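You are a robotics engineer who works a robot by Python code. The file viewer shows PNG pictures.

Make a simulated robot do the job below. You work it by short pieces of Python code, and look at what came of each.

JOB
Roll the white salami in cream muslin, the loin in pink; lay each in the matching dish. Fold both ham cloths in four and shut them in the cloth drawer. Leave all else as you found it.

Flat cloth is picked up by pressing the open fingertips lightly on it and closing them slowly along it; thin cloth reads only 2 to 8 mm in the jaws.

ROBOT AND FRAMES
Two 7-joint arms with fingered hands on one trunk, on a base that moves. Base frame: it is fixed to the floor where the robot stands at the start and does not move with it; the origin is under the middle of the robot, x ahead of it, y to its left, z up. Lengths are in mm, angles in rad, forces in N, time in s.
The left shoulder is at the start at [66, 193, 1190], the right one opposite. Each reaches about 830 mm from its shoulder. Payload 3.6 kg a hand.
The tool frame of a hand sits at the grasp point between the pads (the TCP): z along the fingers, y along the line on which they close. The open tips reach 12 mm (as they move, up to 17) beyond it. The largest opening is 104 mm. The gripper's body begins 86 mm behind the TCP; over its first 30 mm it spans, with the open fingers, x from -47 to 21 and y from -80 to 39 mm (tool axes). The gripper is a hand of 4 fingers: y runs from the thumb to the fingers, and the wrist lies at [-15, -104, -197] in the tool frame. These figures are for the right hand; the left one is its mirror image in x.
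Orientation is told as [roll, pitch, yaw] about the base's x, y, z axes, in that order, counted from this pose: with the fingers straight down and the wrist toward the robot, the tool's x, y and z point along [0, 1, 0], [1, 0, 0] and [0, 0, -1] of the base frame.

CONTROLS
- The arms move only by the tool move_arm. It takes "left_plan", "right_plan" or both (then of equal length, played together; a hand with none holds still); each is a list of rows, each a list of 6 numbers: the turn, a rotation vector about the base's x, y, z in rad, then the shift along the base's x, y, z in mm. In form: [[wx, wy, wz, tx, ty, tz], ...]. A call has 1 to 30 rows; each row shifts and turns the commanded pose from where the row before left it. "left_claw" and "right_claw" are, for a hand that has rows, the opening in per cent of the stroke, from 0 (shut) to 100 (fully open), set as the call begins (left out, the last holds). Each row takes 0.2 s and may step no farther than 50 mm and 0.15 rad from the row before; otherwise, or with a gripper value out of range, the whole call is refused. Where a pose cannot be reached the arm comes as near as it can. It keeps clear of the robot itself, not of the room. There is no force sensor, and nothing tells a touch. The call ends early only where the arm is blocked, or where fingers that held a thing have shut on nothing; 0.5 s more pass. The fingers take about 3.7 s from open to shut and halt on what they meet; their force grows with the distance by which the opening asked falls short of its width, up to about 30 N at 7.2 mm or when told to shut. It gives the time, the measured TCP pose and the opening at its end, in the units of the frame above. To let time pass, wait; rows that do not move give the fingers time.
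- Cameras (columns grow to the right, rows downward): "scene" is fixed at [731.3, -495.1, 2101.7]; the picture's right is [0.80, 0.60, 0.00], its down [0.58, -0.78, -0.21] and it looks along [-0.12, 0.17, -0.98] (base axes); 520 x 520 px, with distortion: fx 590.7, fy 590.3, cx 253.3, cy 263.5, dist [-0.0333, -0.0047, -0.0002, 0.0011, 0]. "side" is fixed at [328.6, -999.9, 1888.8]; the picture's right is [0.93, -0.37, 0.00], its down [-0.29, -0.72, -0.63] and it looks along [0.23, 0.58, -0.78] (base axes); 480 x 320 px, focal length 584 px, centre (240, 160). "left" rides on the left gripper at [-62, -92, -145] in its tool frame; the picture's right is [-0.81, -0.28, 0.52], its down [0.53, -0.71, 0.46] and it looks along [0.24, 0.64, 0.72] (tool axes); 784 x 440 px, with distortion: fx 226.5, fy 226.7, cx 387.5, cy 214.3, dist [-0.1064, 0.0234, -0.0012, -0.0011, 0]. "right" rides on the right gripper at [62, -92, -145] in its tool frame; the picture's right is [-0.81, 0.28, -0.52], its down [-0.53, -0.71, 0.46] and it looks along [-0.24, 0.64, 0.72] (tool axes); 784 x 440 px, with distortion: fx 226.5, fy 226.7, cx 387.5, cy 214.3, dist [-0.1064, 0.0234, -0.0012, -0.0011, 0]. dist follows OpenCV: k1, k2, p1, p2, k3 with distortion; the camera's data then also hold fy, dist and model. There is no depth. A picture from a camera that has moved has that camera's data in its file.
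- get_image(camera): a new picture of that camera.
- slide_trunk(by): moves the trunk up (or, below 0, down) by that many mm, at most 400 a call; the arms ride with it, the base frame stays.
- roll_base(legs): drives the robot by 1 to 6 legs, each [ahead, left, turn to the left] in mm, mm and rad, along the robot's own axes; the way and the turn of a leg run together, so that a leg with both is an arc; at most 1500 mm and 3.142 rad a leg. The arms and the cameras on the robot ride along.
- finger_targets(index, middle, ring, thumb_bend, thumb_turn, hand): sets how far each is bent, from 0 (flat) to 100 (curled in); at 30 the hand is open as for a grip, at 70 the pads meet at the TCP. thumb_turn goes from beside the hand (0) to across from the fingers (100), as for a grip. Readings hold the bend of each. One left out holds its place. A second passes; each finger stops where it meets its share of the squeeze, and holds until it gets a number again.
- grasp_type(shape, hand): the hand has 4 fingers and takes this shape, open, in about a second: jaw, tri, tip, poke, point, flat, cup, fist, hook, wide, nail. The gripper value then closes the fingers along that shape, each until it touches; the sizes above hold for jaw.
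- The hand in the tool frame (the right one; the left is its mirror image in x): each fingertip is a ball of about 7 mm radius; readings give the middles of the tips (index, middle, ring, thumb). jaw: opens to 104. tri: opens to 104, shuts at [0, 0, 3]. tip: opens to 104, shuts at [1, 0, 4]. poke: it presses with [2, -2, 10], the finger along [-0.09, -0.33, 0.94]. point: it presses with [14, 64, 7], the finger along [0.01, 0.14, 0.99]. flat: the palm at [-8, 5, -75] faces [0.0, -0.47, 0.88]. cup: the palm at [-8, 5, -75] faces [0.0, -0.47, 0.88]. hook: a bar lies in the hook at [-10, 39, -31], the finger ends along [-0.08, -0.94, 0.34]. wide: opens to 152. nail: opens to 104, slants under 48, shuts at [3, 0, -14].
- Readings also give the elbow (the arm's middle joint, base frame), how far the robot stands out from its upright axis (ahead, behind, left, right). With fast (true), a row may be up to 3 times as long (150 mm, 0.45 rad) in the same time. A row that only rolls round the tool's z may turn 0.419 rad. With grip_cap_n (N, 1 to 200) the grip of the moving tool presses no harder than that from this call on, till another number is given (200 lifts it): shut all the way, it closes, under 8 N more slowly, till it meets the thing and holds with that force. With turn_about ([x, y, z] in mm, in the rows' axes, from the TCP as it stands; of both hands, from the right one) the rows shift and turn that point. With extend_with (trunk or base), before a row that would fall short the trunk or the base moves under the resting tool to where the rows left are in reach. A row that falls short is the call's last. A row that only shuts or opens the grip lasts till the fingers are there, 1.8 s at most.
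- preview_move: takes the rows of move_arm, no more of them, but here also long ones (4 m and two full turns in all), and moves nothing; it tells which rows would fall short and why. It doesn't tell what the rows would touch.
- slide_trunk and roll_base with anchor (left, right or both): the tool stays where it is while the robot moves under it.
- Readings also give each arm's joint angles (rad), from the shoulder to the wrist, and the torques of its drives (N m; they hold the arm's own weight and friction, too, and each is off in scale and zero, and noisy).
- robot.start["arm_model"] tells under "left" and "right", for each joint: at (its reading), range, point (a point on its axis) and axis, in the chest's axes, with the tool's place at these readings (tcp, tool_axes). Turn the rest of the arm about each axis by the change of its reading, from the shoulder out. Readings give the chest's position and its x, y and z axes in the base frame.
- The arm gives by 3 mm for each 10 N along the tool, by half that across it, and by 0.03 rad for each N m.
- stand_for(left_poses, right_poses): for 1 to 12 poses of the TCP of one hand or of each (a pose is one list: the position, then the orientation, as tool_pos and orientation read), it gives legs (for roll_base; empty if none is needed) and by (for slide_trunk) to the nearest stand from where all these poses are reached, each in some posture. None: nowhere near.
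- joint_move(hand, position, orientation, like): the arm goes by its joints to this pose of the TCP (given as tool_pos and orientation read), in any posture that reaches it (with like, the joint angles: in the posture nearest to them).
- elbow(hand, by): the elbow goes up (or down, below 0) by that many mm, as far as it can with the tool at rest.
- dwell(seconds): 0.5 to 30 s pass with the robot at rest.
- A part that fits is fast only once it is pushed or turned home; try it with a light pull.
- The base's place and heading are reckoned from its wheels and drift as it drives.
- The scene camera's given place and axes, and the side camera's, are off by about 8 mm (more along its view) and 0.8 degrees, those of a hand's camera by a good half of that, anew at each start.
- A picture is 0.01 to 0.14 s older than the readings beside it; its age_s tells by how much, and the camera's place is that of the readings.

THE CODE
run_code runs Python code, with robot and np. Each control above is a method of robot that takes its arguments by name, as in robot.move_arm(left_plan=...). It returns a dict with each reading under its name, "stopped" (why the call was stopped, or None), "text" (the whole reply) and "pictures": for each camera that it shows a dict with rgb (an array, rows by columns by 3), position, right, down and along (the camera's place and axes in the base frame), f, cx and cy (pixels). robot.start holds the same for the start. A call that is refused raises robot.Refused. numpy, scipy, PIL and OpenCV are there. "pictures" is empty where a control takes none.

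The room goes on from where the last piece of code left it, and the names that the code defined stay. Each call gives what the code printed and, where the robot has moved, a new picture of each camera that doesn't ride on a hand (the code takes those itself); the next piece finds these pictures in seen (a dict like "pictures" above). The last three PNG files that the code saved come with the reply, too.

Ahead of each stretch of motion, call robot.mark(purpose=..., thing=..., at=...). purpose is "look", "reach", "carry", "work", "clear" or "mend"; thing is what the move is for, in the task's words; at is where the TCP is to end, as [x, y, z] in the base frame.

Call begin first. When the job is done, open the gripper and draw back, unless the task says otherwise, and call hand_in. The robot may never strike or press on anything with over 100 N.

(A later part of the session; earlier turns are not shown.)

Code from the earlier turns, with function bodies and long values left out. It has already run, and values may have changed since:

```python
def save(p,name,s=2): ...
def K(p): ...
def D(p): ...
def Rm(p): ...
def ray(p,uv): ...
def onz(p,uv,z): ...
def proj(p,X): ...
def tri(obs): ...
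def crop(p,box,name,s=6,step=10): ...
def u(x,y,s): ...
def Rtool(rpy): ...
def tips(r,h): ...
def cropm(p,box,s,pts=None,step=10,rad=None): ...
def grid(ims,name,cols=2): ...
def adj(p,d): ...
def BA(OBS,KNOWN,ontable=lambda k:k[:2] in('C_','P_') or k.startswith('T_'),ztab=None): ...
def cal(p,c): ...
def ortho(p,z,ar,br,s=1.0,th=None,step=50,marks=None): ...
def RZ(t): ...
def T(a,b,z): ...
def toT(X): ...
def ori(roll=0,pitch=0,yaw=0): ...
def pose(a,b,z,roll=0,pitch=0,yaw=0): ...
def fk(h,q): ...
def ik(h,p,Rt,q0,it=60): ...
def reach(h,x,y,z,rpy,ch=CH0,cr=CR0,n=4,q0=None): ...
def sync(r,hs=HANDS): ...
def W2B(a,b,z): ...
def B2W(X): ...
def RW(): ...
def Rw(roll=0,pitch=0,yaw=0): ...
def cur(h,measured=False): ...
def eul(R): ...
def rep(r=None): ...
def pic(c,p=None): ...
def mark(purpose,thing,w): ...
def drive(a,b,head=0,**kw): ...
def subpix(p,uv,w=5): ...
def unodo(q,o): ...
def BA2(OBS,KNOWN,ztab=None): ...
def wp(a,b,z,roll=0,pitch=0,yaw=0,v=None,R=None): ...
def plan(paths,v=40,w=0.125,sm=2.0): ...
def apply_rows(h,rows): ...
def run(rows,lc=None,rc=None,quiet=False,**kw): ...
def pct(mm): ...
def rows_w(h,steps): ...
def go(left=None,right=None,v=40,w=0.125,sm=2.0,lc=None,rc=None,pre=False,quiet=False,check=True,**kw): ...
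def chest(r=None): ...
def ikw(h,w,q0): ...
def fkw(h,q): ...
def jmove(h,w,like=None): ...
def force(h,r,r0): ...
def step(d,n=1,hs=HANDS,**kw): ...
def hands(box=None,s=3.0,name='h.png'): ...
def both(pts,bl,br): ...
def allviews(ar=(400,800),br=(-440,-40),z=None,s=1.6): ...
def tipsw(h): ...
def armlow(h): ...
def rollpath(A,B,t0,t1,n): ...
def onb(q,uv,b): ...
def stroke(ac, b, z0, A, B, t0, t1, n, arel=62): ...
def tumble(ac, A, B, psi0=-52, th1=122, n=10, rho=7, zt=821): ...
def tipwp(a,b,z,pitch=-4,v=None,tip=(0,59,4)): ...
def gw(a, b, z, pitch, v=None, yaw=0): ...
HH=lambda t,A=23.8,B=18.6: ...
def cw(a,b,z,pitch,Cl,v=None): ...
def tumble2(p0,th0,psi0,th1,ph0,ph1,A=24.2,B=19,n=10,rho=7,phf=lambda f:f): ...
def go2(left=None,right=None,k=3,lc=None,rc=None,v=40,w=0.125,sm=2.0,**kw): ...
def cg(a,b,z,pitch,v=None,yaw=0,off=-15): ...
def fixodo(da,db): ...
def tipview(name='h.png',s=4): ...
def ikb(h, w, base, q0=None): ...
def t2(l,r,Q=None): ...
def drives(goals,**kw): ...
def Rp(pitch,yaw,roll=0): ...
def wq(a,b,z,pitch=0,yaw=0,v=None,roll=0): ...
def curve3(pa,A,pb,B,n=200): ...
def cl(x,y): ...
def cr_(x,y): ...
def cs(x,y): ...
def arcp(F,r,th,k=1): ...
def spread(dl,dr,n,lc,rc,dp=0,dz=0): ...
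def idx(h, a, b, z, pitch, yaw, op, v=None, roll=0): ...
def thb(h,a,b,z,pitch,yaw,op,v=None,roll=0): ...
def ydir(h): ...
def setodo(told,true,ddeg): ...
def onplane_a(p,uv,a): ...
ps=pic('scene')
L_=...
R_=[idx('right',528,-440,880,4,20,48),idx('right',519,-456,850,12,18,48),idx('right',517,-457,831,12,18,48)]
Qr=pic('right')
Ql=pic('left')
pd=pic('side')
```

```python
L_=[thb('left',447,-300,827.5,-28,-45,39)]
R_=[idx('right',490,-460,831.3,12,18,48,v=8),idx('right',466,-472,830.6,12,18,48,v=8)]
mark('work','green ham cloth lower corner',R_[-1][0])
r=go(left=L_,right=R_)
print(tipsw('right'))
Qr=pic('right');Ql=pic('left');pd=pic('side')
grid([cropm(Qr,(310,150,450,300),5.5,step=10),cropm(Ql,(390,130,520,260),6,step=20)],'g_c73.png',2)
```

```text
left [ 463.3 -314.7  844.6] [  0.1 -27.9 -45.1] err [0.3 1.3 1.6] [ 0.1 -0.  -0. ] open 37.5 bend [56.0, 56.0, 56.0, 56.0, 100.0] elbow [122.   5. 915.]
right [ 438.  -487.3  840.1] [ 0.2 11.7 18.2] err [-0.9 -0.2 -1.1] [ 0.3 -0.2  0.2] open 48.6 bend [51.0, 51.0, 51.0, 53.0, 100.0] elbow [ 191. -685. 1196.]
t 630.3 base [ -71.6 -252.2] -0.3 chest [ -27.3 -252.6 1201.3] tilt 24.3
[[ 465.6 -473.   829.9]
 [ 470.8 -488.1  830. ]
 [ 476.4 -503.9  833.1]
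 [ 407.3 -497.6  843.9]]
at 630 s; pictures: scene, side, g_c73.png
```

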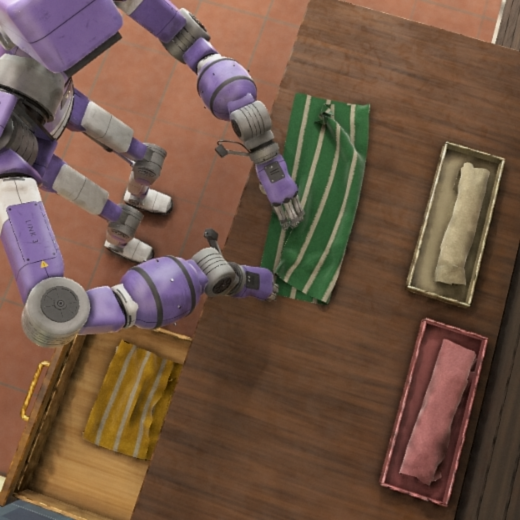

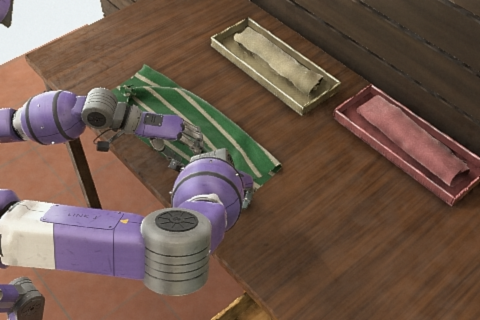

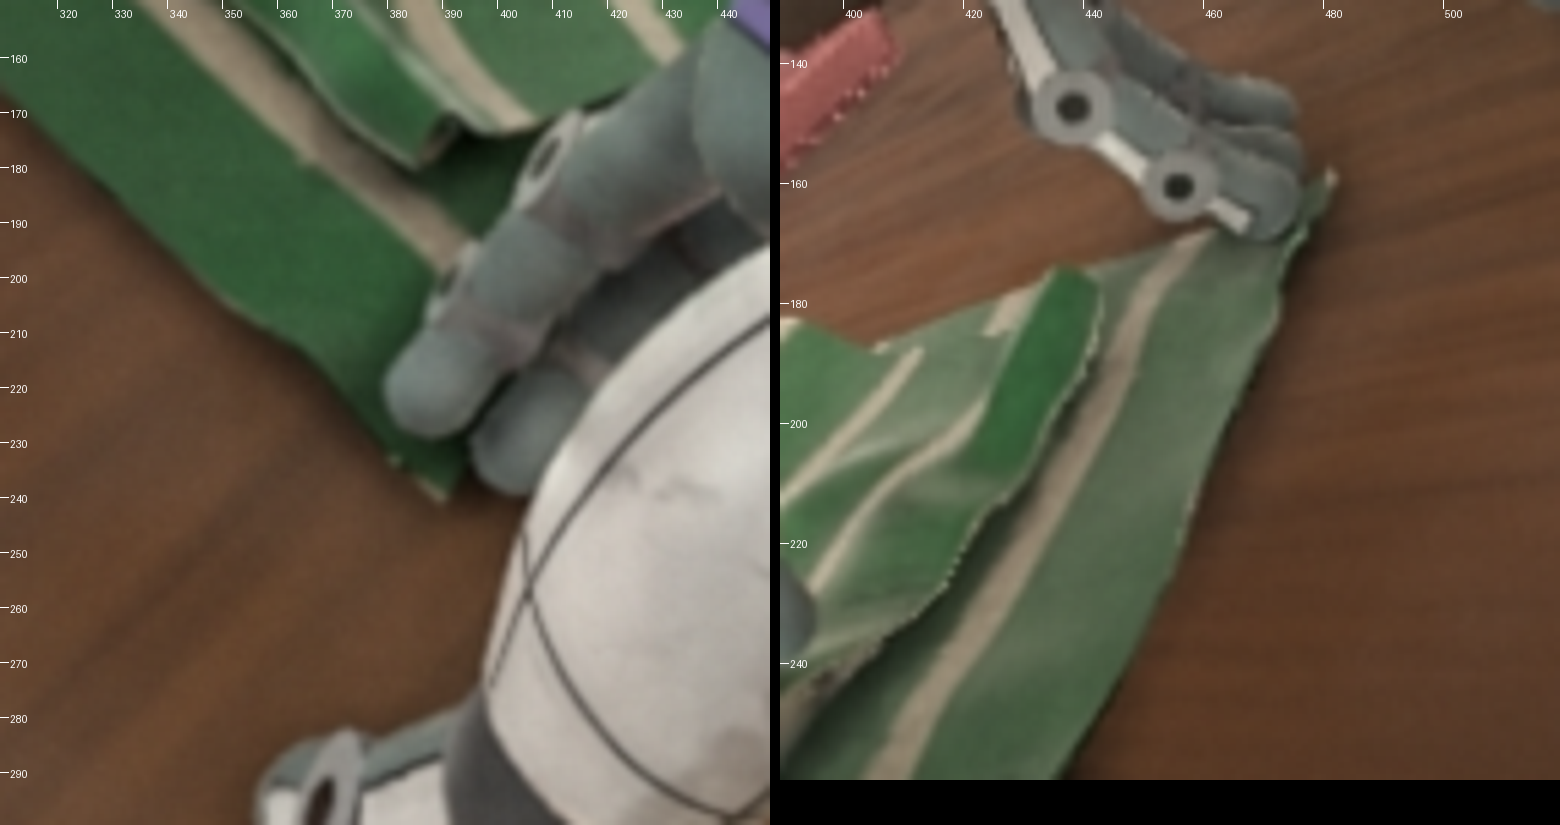

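```python
import inspect
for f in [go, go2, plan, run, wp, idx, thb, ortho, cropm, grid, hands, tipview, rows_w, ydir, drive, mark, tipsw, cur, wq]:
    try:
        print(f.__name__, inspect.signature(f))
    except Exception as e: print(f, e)
rep()
ps=pic('scene'); pd=pic('side')
im1=ortho(ps,822,(330,700),(-560,100),2,step=50)
im2=ortho(pd,822,(330,700),(-560,100),2,step=50)
print(type(im1))
grid([im1,im2],'g74.png',1)
hands(name='h74.png')
```

```text
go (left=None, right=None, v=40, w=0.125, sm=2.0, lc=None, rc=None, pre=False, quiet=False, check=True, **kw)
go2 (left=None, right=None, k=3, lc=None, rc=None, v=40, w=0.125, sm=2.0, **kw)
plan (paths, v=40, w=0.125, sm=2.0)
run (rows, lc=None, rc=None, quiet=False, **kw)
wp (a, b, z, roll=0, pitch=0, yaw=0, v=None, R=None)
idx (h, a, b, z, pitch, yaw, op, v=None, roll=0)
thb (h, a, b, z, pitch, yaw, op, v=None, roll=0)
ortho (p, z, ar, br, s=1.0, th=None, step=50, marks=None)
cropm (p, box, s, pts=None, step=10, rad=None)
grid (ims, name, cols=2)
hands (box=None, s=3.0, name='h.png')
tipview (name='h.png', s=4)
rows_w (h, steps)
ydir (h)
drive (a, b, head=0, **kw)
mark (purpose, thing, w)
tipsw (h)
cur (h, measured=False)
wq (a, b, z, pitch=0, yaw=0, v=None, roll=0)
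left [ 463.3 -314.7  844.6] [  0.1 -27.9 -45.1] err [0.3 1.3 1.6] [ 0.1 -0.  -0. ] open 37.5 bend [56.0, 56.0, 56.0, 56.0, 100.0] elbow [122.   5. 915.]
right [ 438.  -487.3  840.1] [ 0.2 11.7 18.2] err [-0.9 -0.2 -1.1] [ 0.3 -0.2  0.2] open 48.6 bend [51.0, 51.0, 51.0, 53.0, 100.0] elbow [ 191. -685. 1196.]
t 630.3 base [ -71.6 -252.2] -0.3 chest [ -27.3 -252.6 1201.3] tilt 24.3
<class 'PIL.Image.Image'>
at 630 s; pictures: g74.png, h74.png
```

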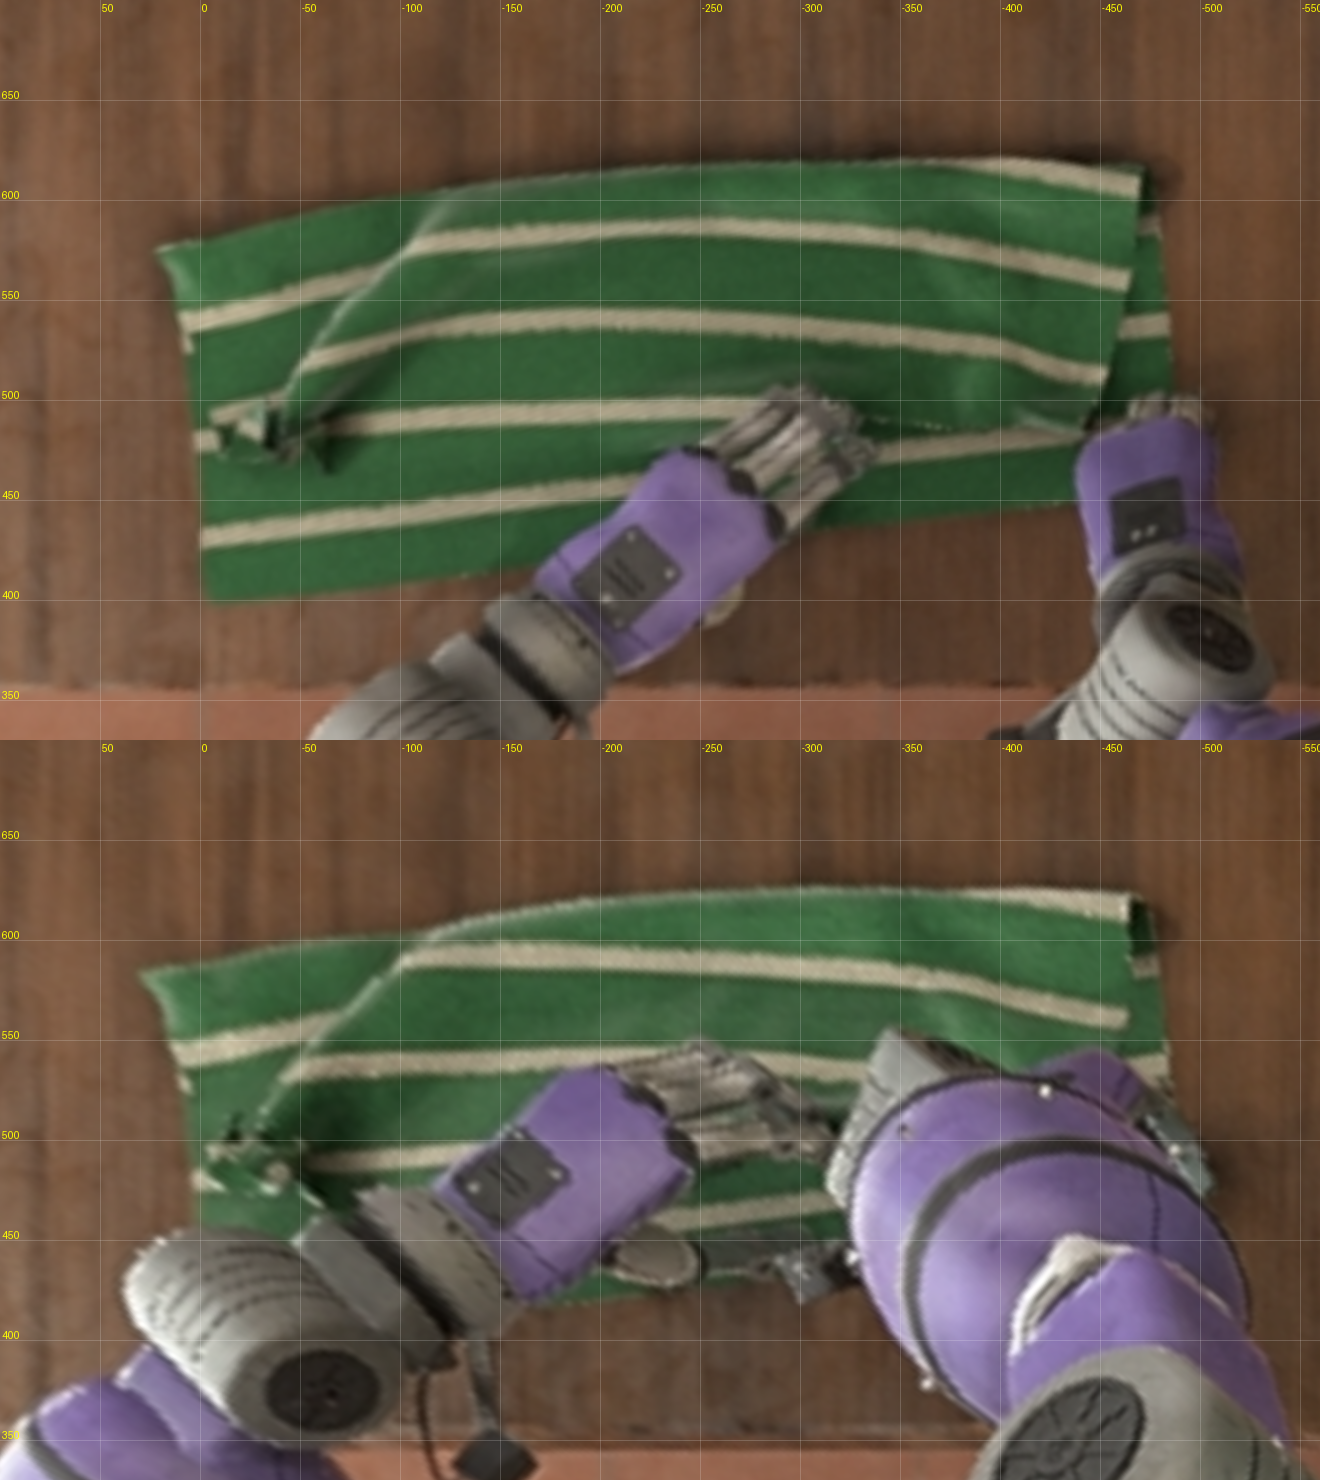

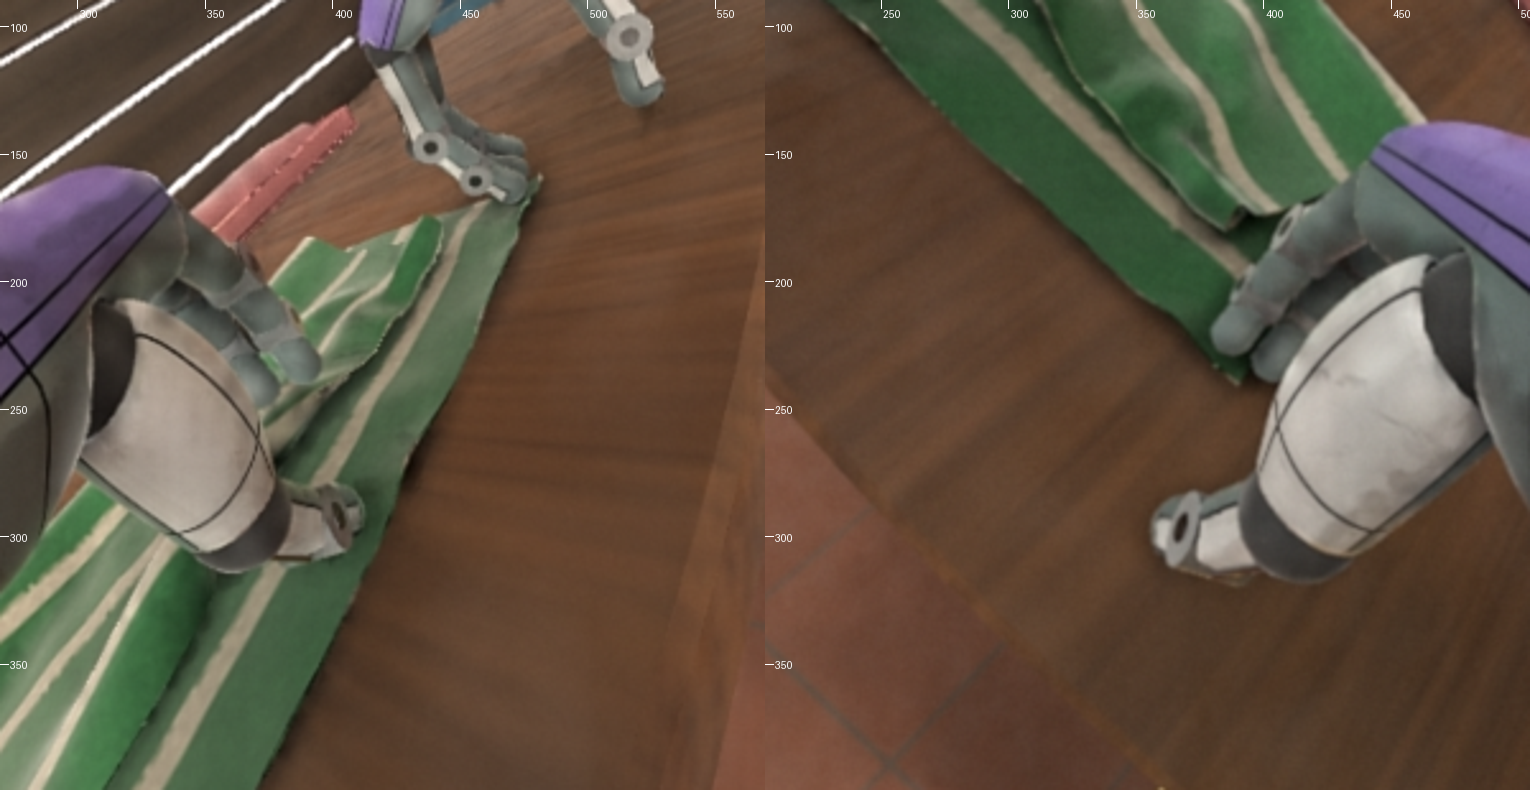

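```python
print(tipsw('left')); print(tipsw('right'))
save(ps,'s74.png',2)
save(pic('right'),'r74.png',2)
save(pic('left'),'l74.png',2)
```

```text
[[ 477.1 -337.   853.5]
 [ 488.4 -324.5  853.8]
 [ 499.8 -312.2  857.1]
 [ 448.7 -298.8  829.8]]
[[ 465.6 -473.   829.9]
 [ 470.8 -488.1  830. ]
 [ 476.4 -503.9  833.1]
 [ 407.3 -497.6  843.9]]
at 630 s; pictures: s74.png, r74.png, l74.png
```

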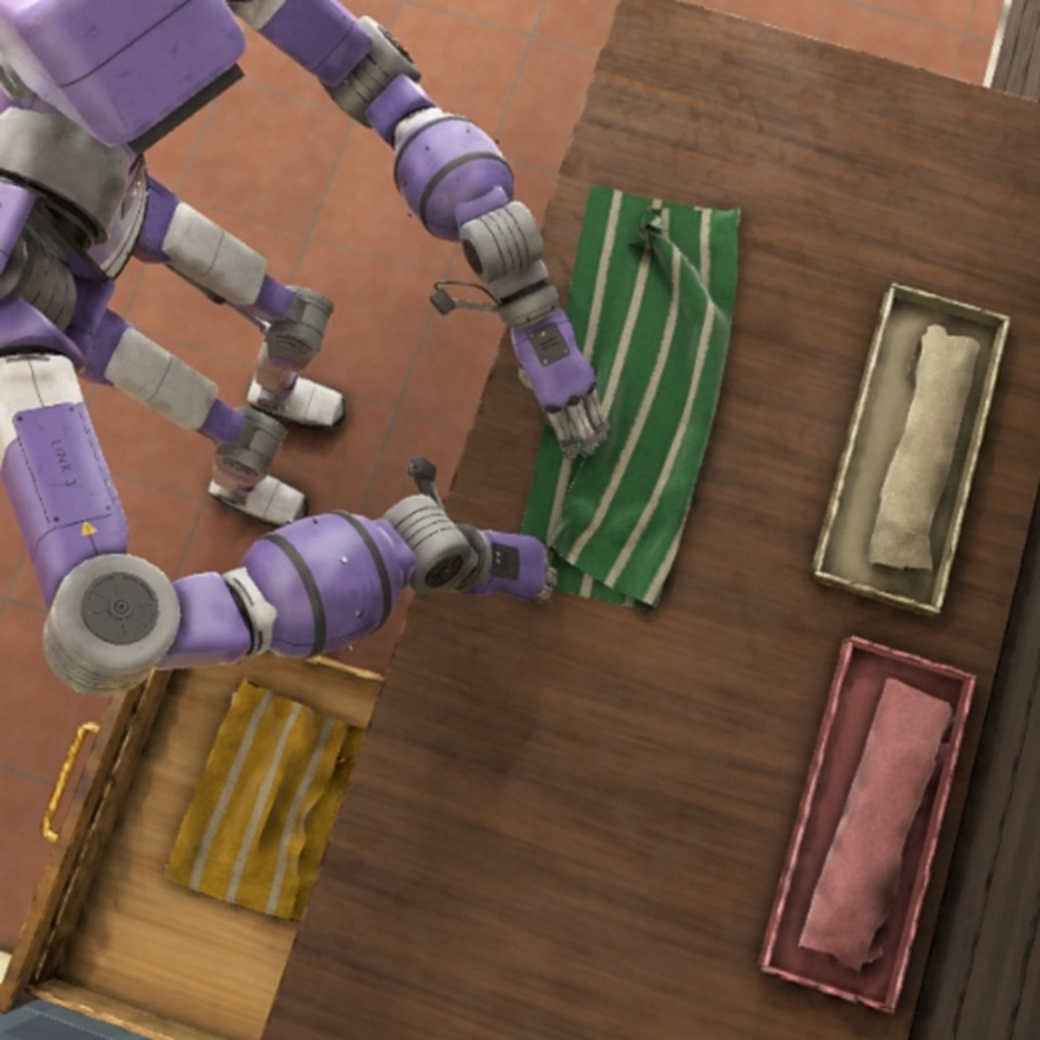

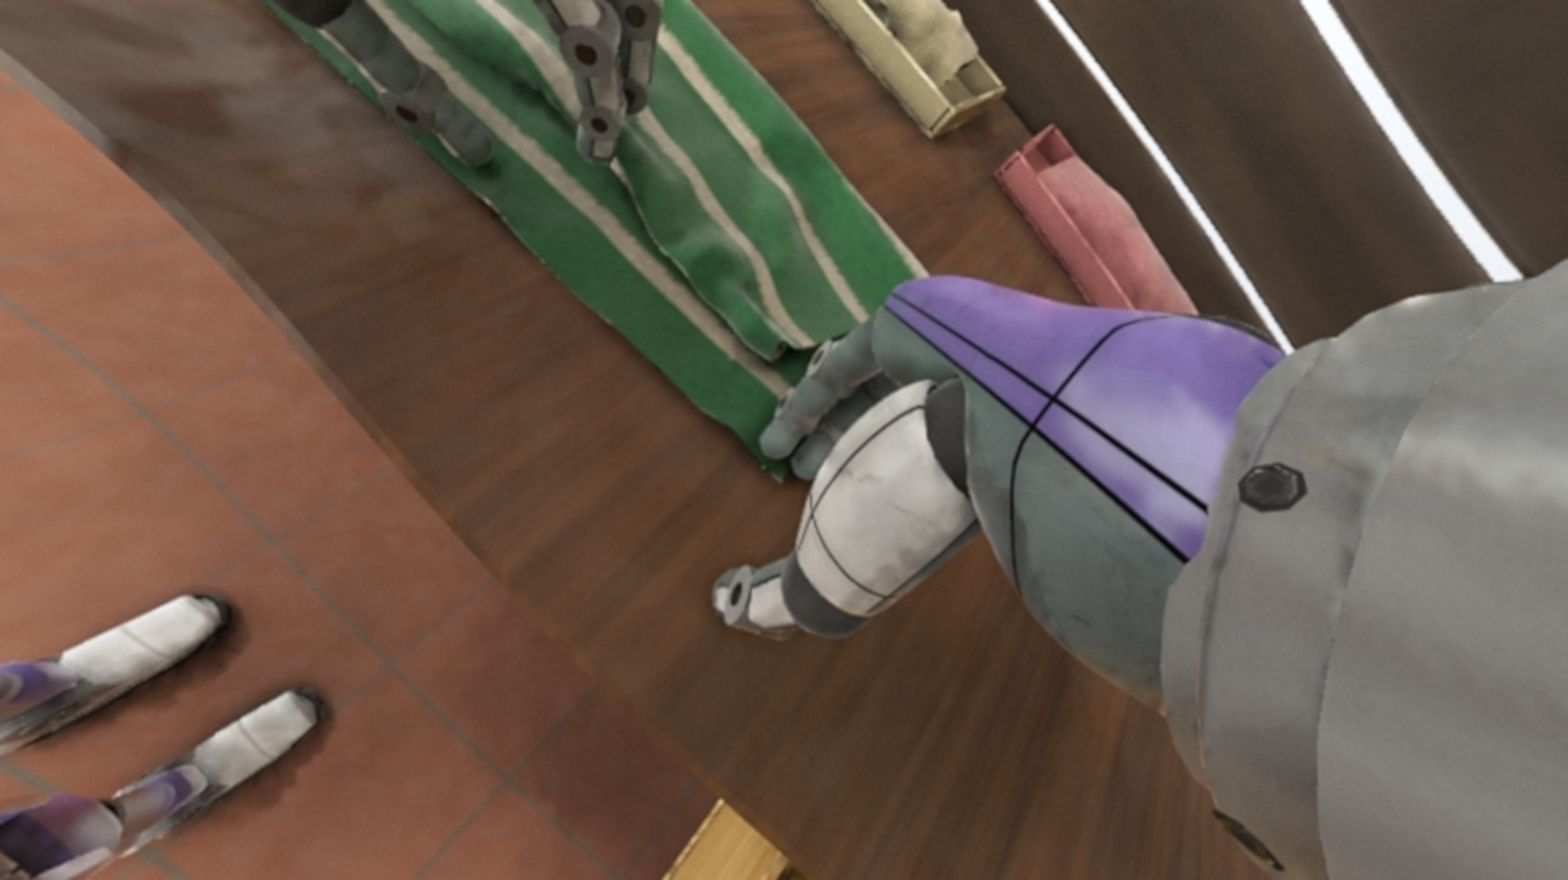

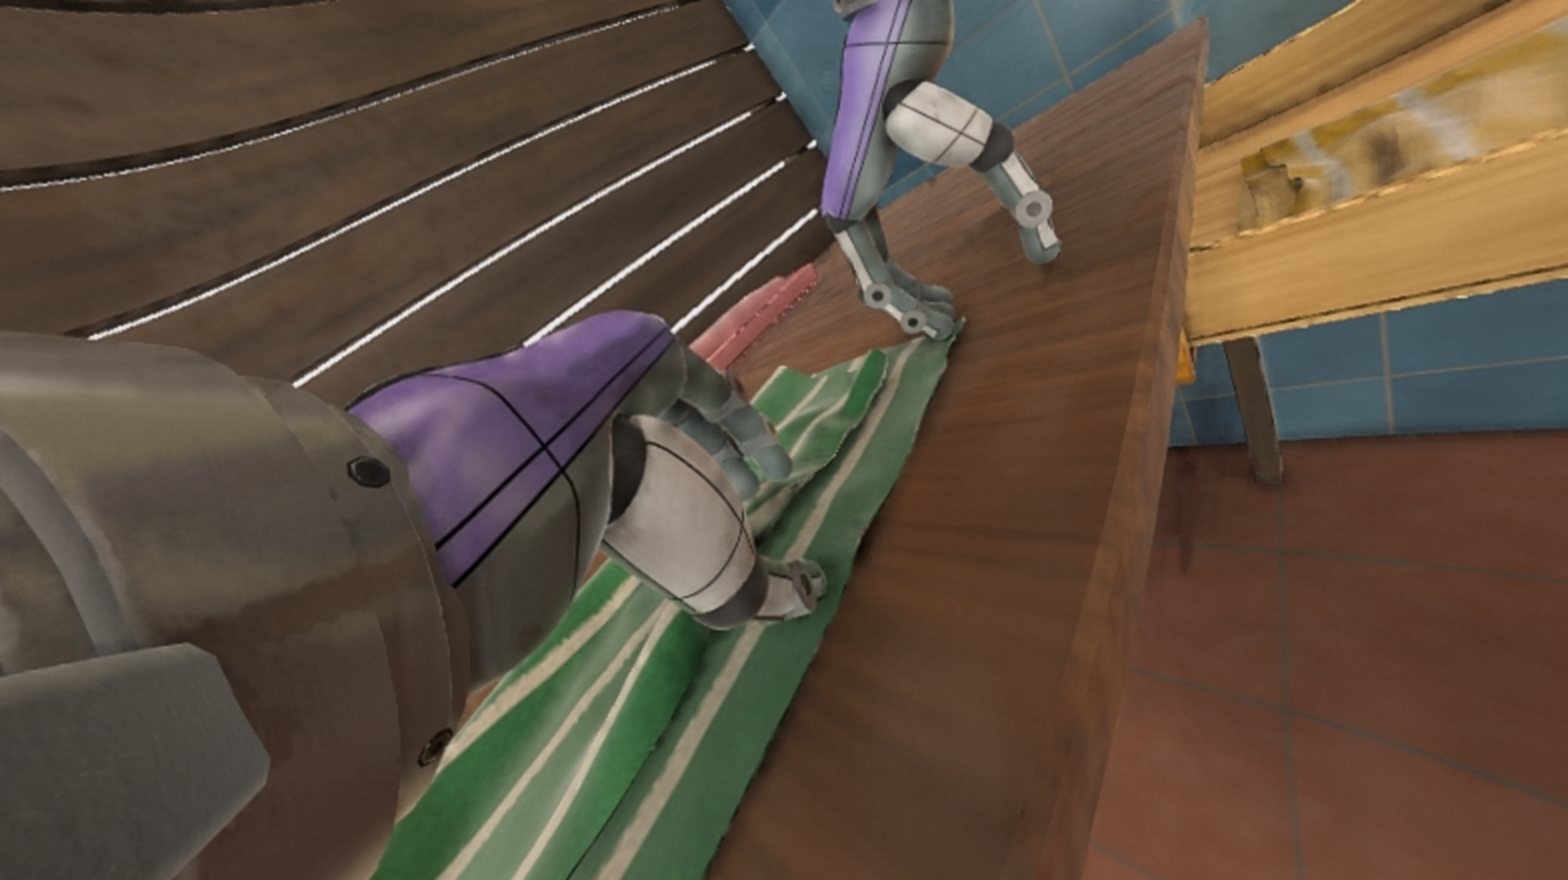

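```python
pr=pic('right'); pl=pic('left')
a=cropm(pr,(290,70,440,200),6,step=10)
b=cropm(pl,(360,150,490,270),6.5,step=10)
grid([a,b],'z75.png',2)
a=cropm(ps,(265,235,345,315),10,step=10)
b=cropm(ps,(290,85,380,165),10,step=10)
grid([a,b],'z75b.png',2)
```

```text
at 630 s; pictures: z75.png, z75b.png
```

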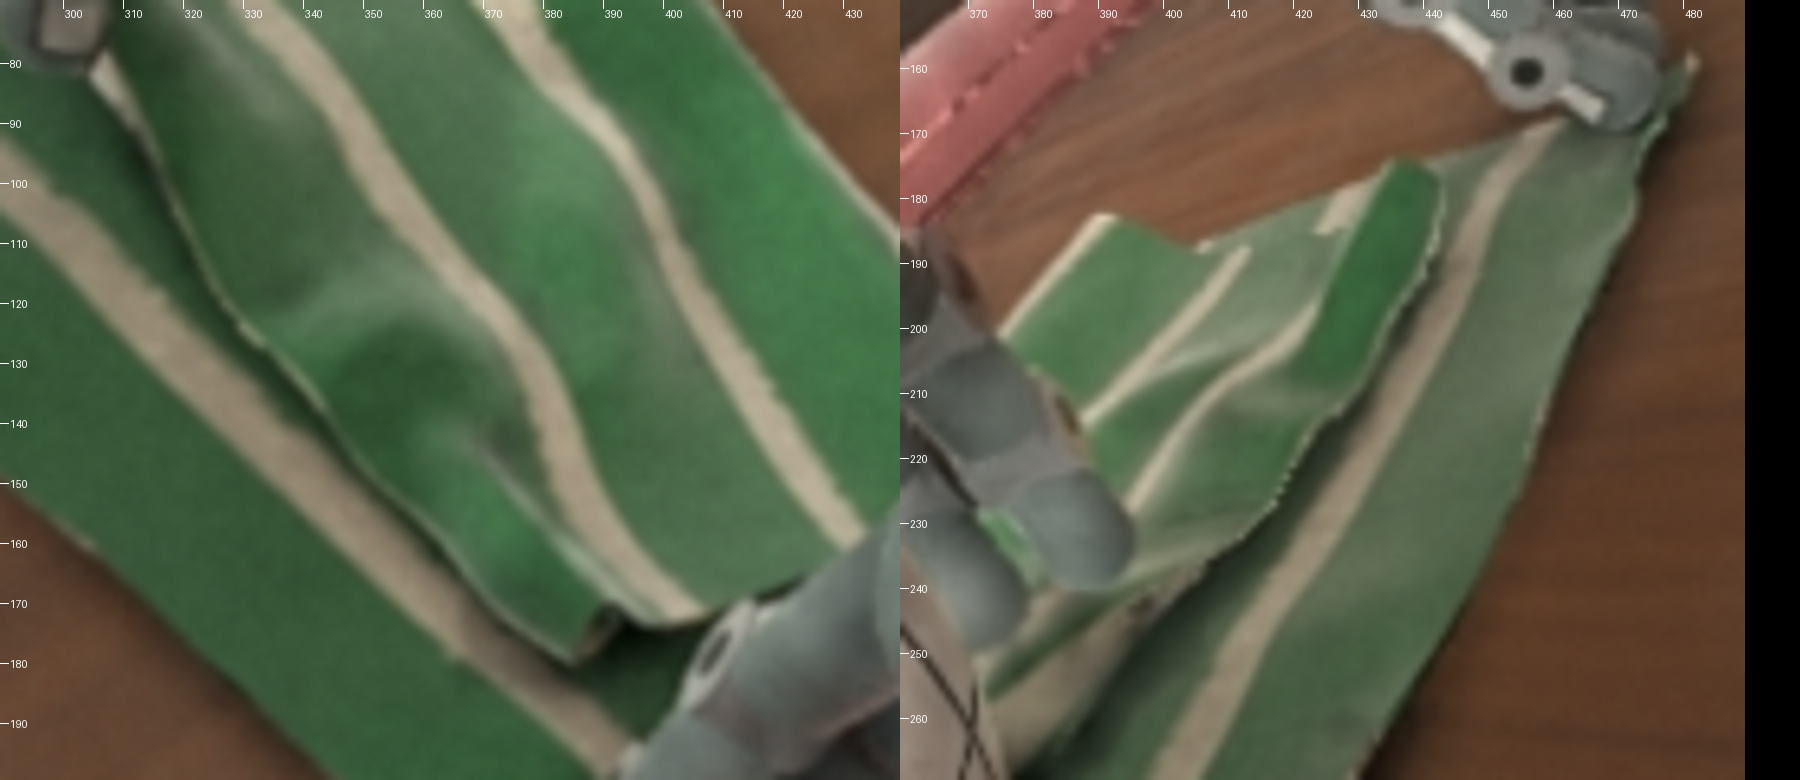

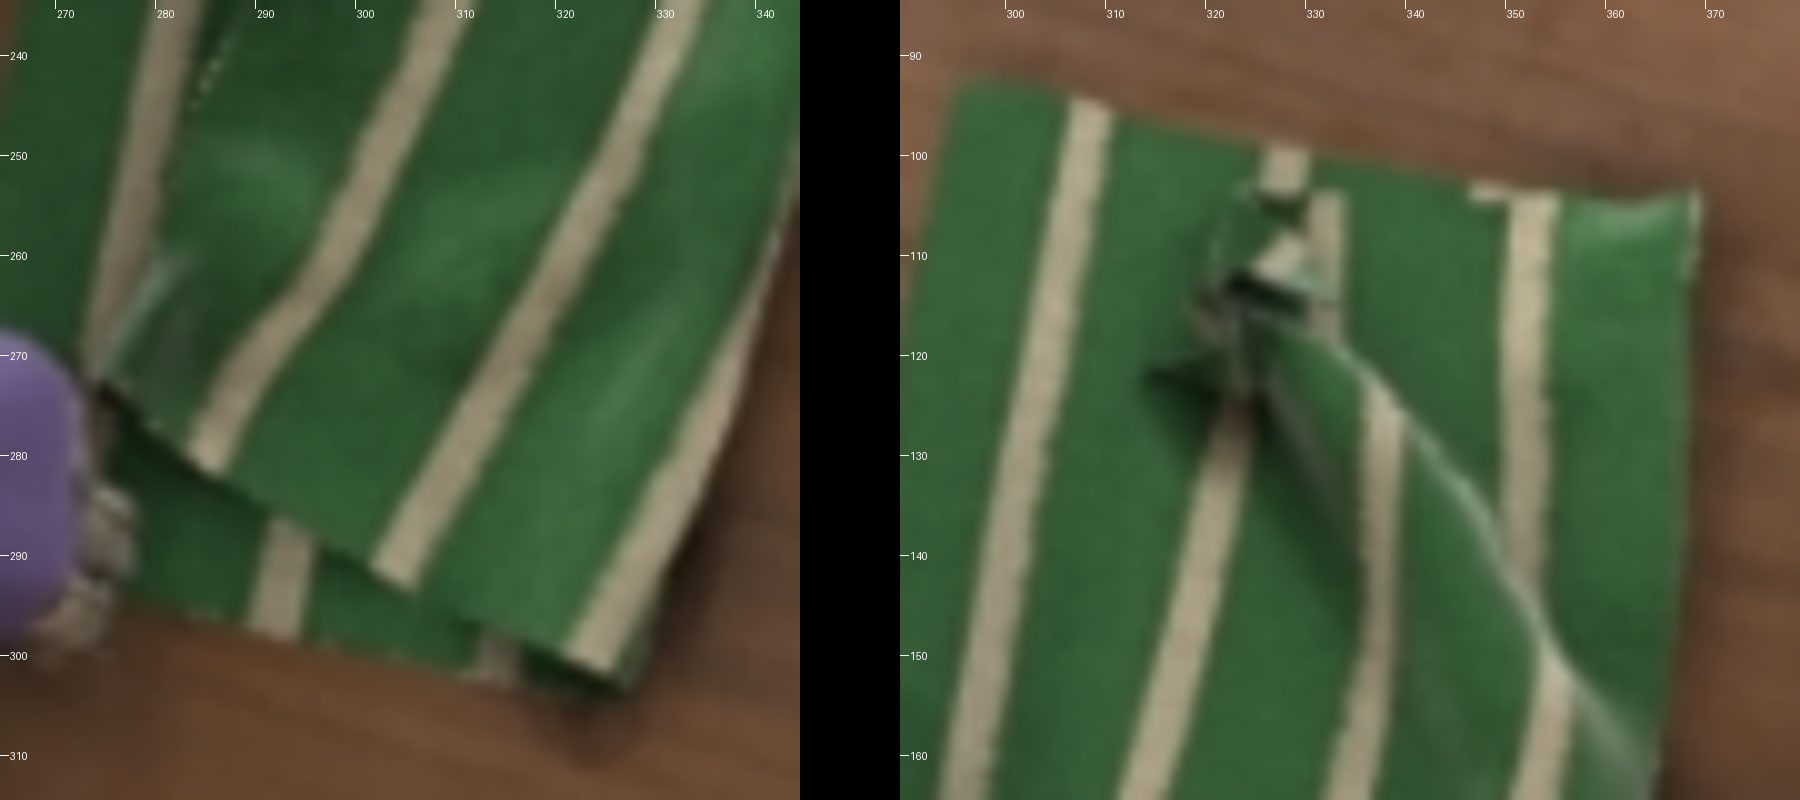

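```python
def t3(*obs):
    X,res=tri(list(obs)); return np.round(toT(X),1),np.round(res,1)
print('ridge end', t3((pr,(391,170)),(pl,(437,174.5))))
print('ridge end+scene', t3((pr,(391,170)),(pl,(437,174.5)),(ps,(274.7,271.5))))
print('roll front end', t3((pr,(385,180)),(pl,(443,179))))
print('2nd stripe end', t3((pr,(402,172)),(ps,(285,281))))
print('ridge start', t3((pr,(368,142)),(ps,(282,260))))
print('roll front kink', t3((pr,(330,124)),(pl,(417,226))))
print('3rd stripe end', t3((pr,(430,160)),(pl,(412,188)),(ps,(303.5,292.5))))
print('G1', t3((pr,(390,239)),(pl,(482,159))))
print('lower 1st stripe at side', t3((pr,(395,197)),(pl,(452,175))))
```

```text
ridge end (array([ 491.8, -441.5,  840.8]), array([1.1, 1.1]))
ridge end+scene (array([ 488.1, -441.4,  842.5]), array([2.7, 2.4, 3.5]))
roll front end (array([ 488.7, -443.9,  831.2]), array([0.1, 0.1]))
2nd stripe end (array([ 513.4, -450.6,  826.3]), array([2.7, 2.7]))
ridge start (array([ 492.5, -412. ,  842.1]), array([1.3, 1.3]))
roll front kink (array([ 488.5, -373.2,  823.2]), array([0.1, 0.1]))
3rd stripe end (array([ 561.3, -460. ,  821.9]), array([2.8, 2.6, 4.8]))
G1 (array([ 458.2, -485.1,  822.1]), array([0.4, 0.4]))
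lower 1st stripe at side (array([ 489.5, -461.3,  824.4]), array([0.4, 0.4]))
at 630 s; pictures: none, as the robot has not moved
```

```python
mark('reach','green ham cloth (top layer, right corner)',(490,-428,836))
P=[idx('right',470,-470,858,10,15,48,v=25), thb('right',468,-430,860,1,5,32,v=25), thb('right',468,-430,832.5,-0.5,4,32,v=12)]
go2(right=P,k=2,rc=32)
print(tipsw('right'))
pr=pic('right'); pl=pic('left')
a=cropm(pr,(310,130,470,310),5,step=10)
b=cropm(pl,(360,110,520,290),5,step=10)
grid([a,b],'z76.png',2)
```

```text
9 rows: every row is in reach
left [ 463.2 -314.9  844.9] [  0.1 -27.9 -45.1] err [0.2 1.1 1.9] [ 0.1 -0.  -0. ] open 37.8 bend [56.0, 56.0, 56.0, 56.0, 100.0] elbow [122.   5. 915.]
right [ 490.9 -428.3  834.6] [ 0.2 -0.3  4.1] err [-0.7  0.  -1.1] [0.2 0.2 0.1] open 33.5 bend [57.0, 58.0, 57.0, 56.0, 100.0] elbow [ 226. -650. 1168.]
t 633.0 base [ -71.6 -252.2] -0.3 chest [ -27.4 -252.6 1201.3] tilt 24.3
[[ 514.2 -421.   831.1]
 [ 514.9 -437.5  830.7]
 [ 517.9 -454.6  834.7]
 [ 465.6 -430.1  831.1]]
at 633 s; pictures: scene, side, z76.png
```

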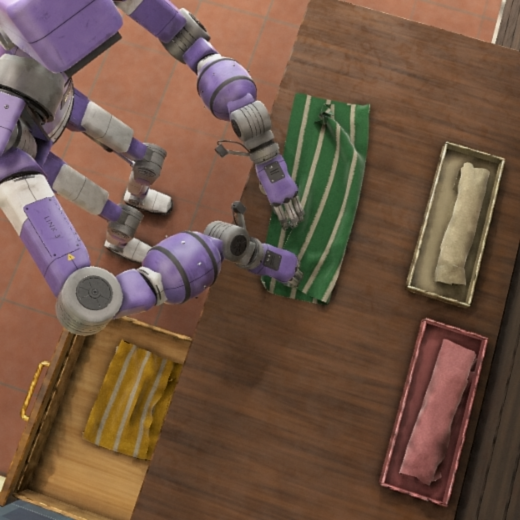

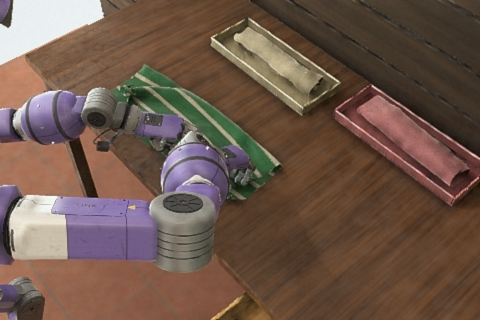

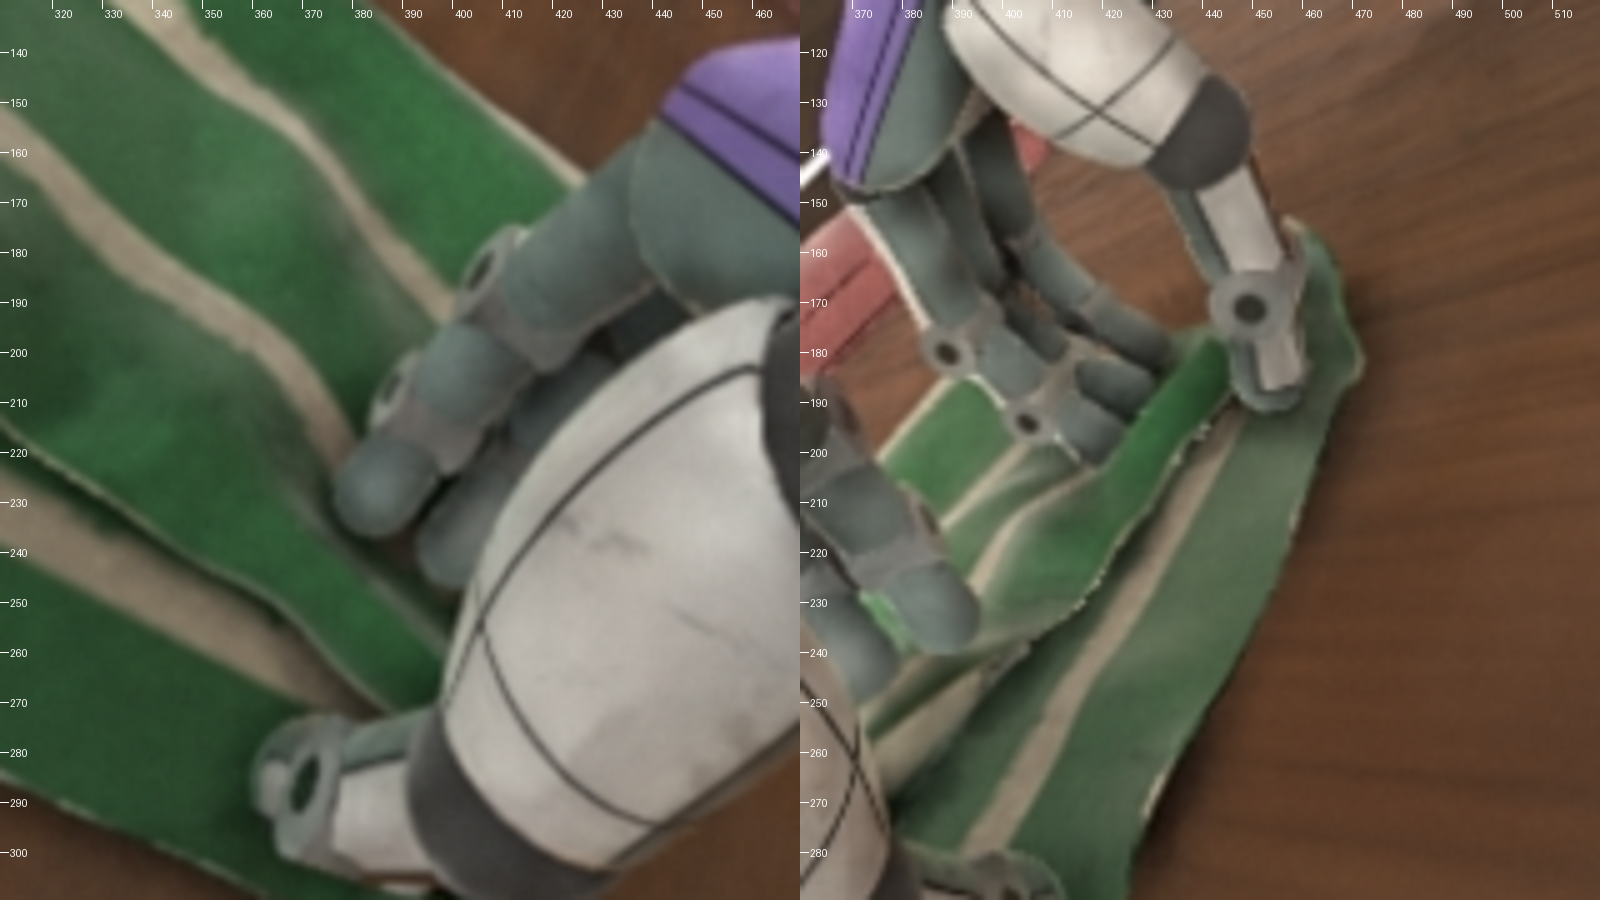

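```python
y=ydir('right')
run({'right':rows_w('right',[y*2.0]*6+[[0,0,0]]*2)},rc=0)
mark('work','green ham cloth (lay the top corner out)',(490,-436,870))
p,R=cur('right')
go(right=[wp(p[0]-6,p[1]-2,p[2]+30,0,12,4,v=10)])
pr=pic('right'); pl=pic('left')
a=cropm(pr,(290,130,470,330),4.5,step=10)
b=cropm(pl,(350,90,530,290),4.5,step=10)
grid([a,b],'z77.png',2)
```

```text
left [ 463.2 -314.9  844.5] [  0.1 -27.9 -45.1] err [0.2 1.1 1.5] [ 0.1 -0.  -0. ] open 38.9 bend [56.0, 56.0, 56.0, 55.0, 100.0] elbow [122.   5. 915.]
right [ 502.3 -427.8  835.5] [ 0.2 -0.3  4.1] err [-1.2 -0.3 -0.2] [0.2 0.2 0.1] open 0.0 bend [69.0, 71.0, 72.0, 70.0, 100.0] elbow [ 231. -645. 1167.]
t 635.0 base [ -71.6 -252.2] -0.3 chest [ -27.5 -252.6 1201.3] tilt 24.3
left [ 463.1 -314.9  844.8] [  0.1 -27.9 -45.1] err [0.1 1.2 1.8] [ 0.1 -0.  -0. ] open 37.8 bend [56.0, 56.0, 56.0, 56.0, 100.0] elbow [122.   5. 915.]
right [ 496.8 -429.6  864.2] [-0.  11.8  4.1] err [-0.7 -0.1 -1.5] [ 0.  -0.2  0.1] open 0.0 bend [70.0, 72.0, 72.0, 71.0, 100.0] elbow [ 243. -629. 1198.]
t 636.6 base [ -71.6 -252.2] -0.3 chest [ -27.5 -252.6 1201.7] tilt 24.3
at 637 s; pictures: scene, side, z77.png
```

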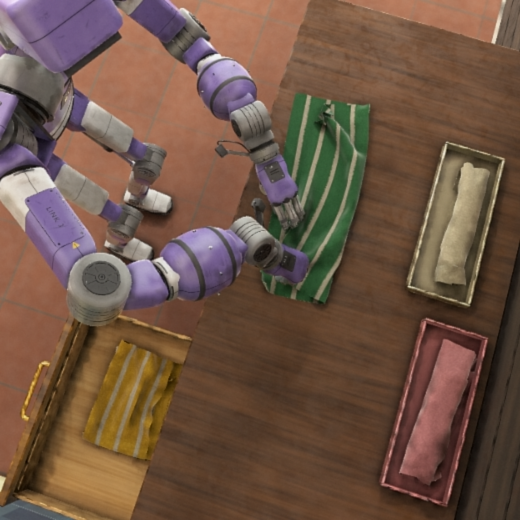

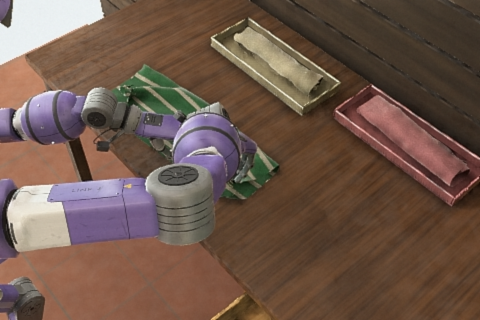

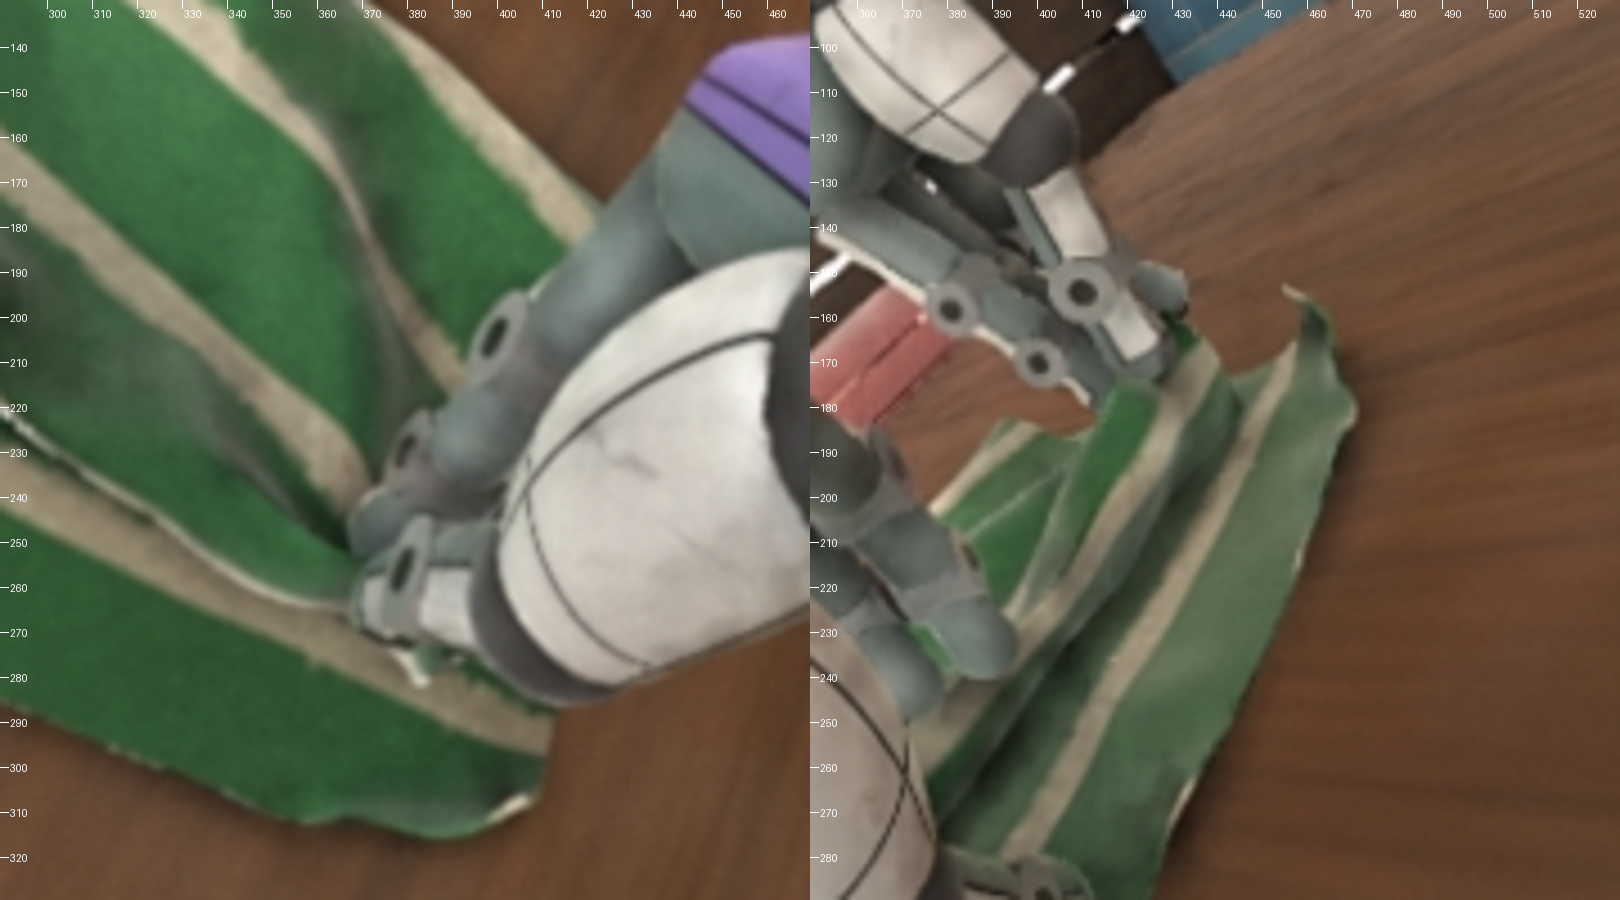

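```python
ok=go(right=[wp(484,-436,876,0,24,4,v=10),wp(468,-444,872,0,32,4,v=10)],pre=True)
go(right=[wp(484,-436,876,0,24,4,v=10),wp(468,-444,872,0,32,4,v=10)])
pr=pic('right'); pl=pic('left')
a=cropm(pr,(290,130,470,330),4.5,step=10)
b=cropm(pl,(350,90,530,290),4.5,step=10)
grid([a,b],'z78.png',2)
ps=pic('scene'); pd=pic('side')
grid([ortho(ps,822,(380,700),(-560,-200),2,step=50),ortho(pd,822,(380,700),(-560,-200),2,step=50)],'g78.png',2)
```

```text
6 rows: every row is in reach
left [ 463.2 -314.9  844.7] [  0.1 -27.9 -45.1] err [0.2 1.1 1.7] [ 0.1 -0.  -0. ] open 38.3 bend [56.0, 56.0, 56.0, 55.0, 100.0] elbow [122.   5. 915.]
right [ 467.1 -443.7  871.4] [ 0.2 31.8  4. ] err [-0.9  0.3 -0.6] [ 0.2 -0.2 -0.1] open 0.0 bend [69.0, 72.0, 72.0, 71.0, 100.0] elbow [ 257. -609. 1194.]
t 638.1 base [ -71.6 -252.2] -0.3 chest [ -27.5 -252.6 1201.7] tilt 24.3
at 638 s; pictures: scene, side, z78.png, g78.png
```

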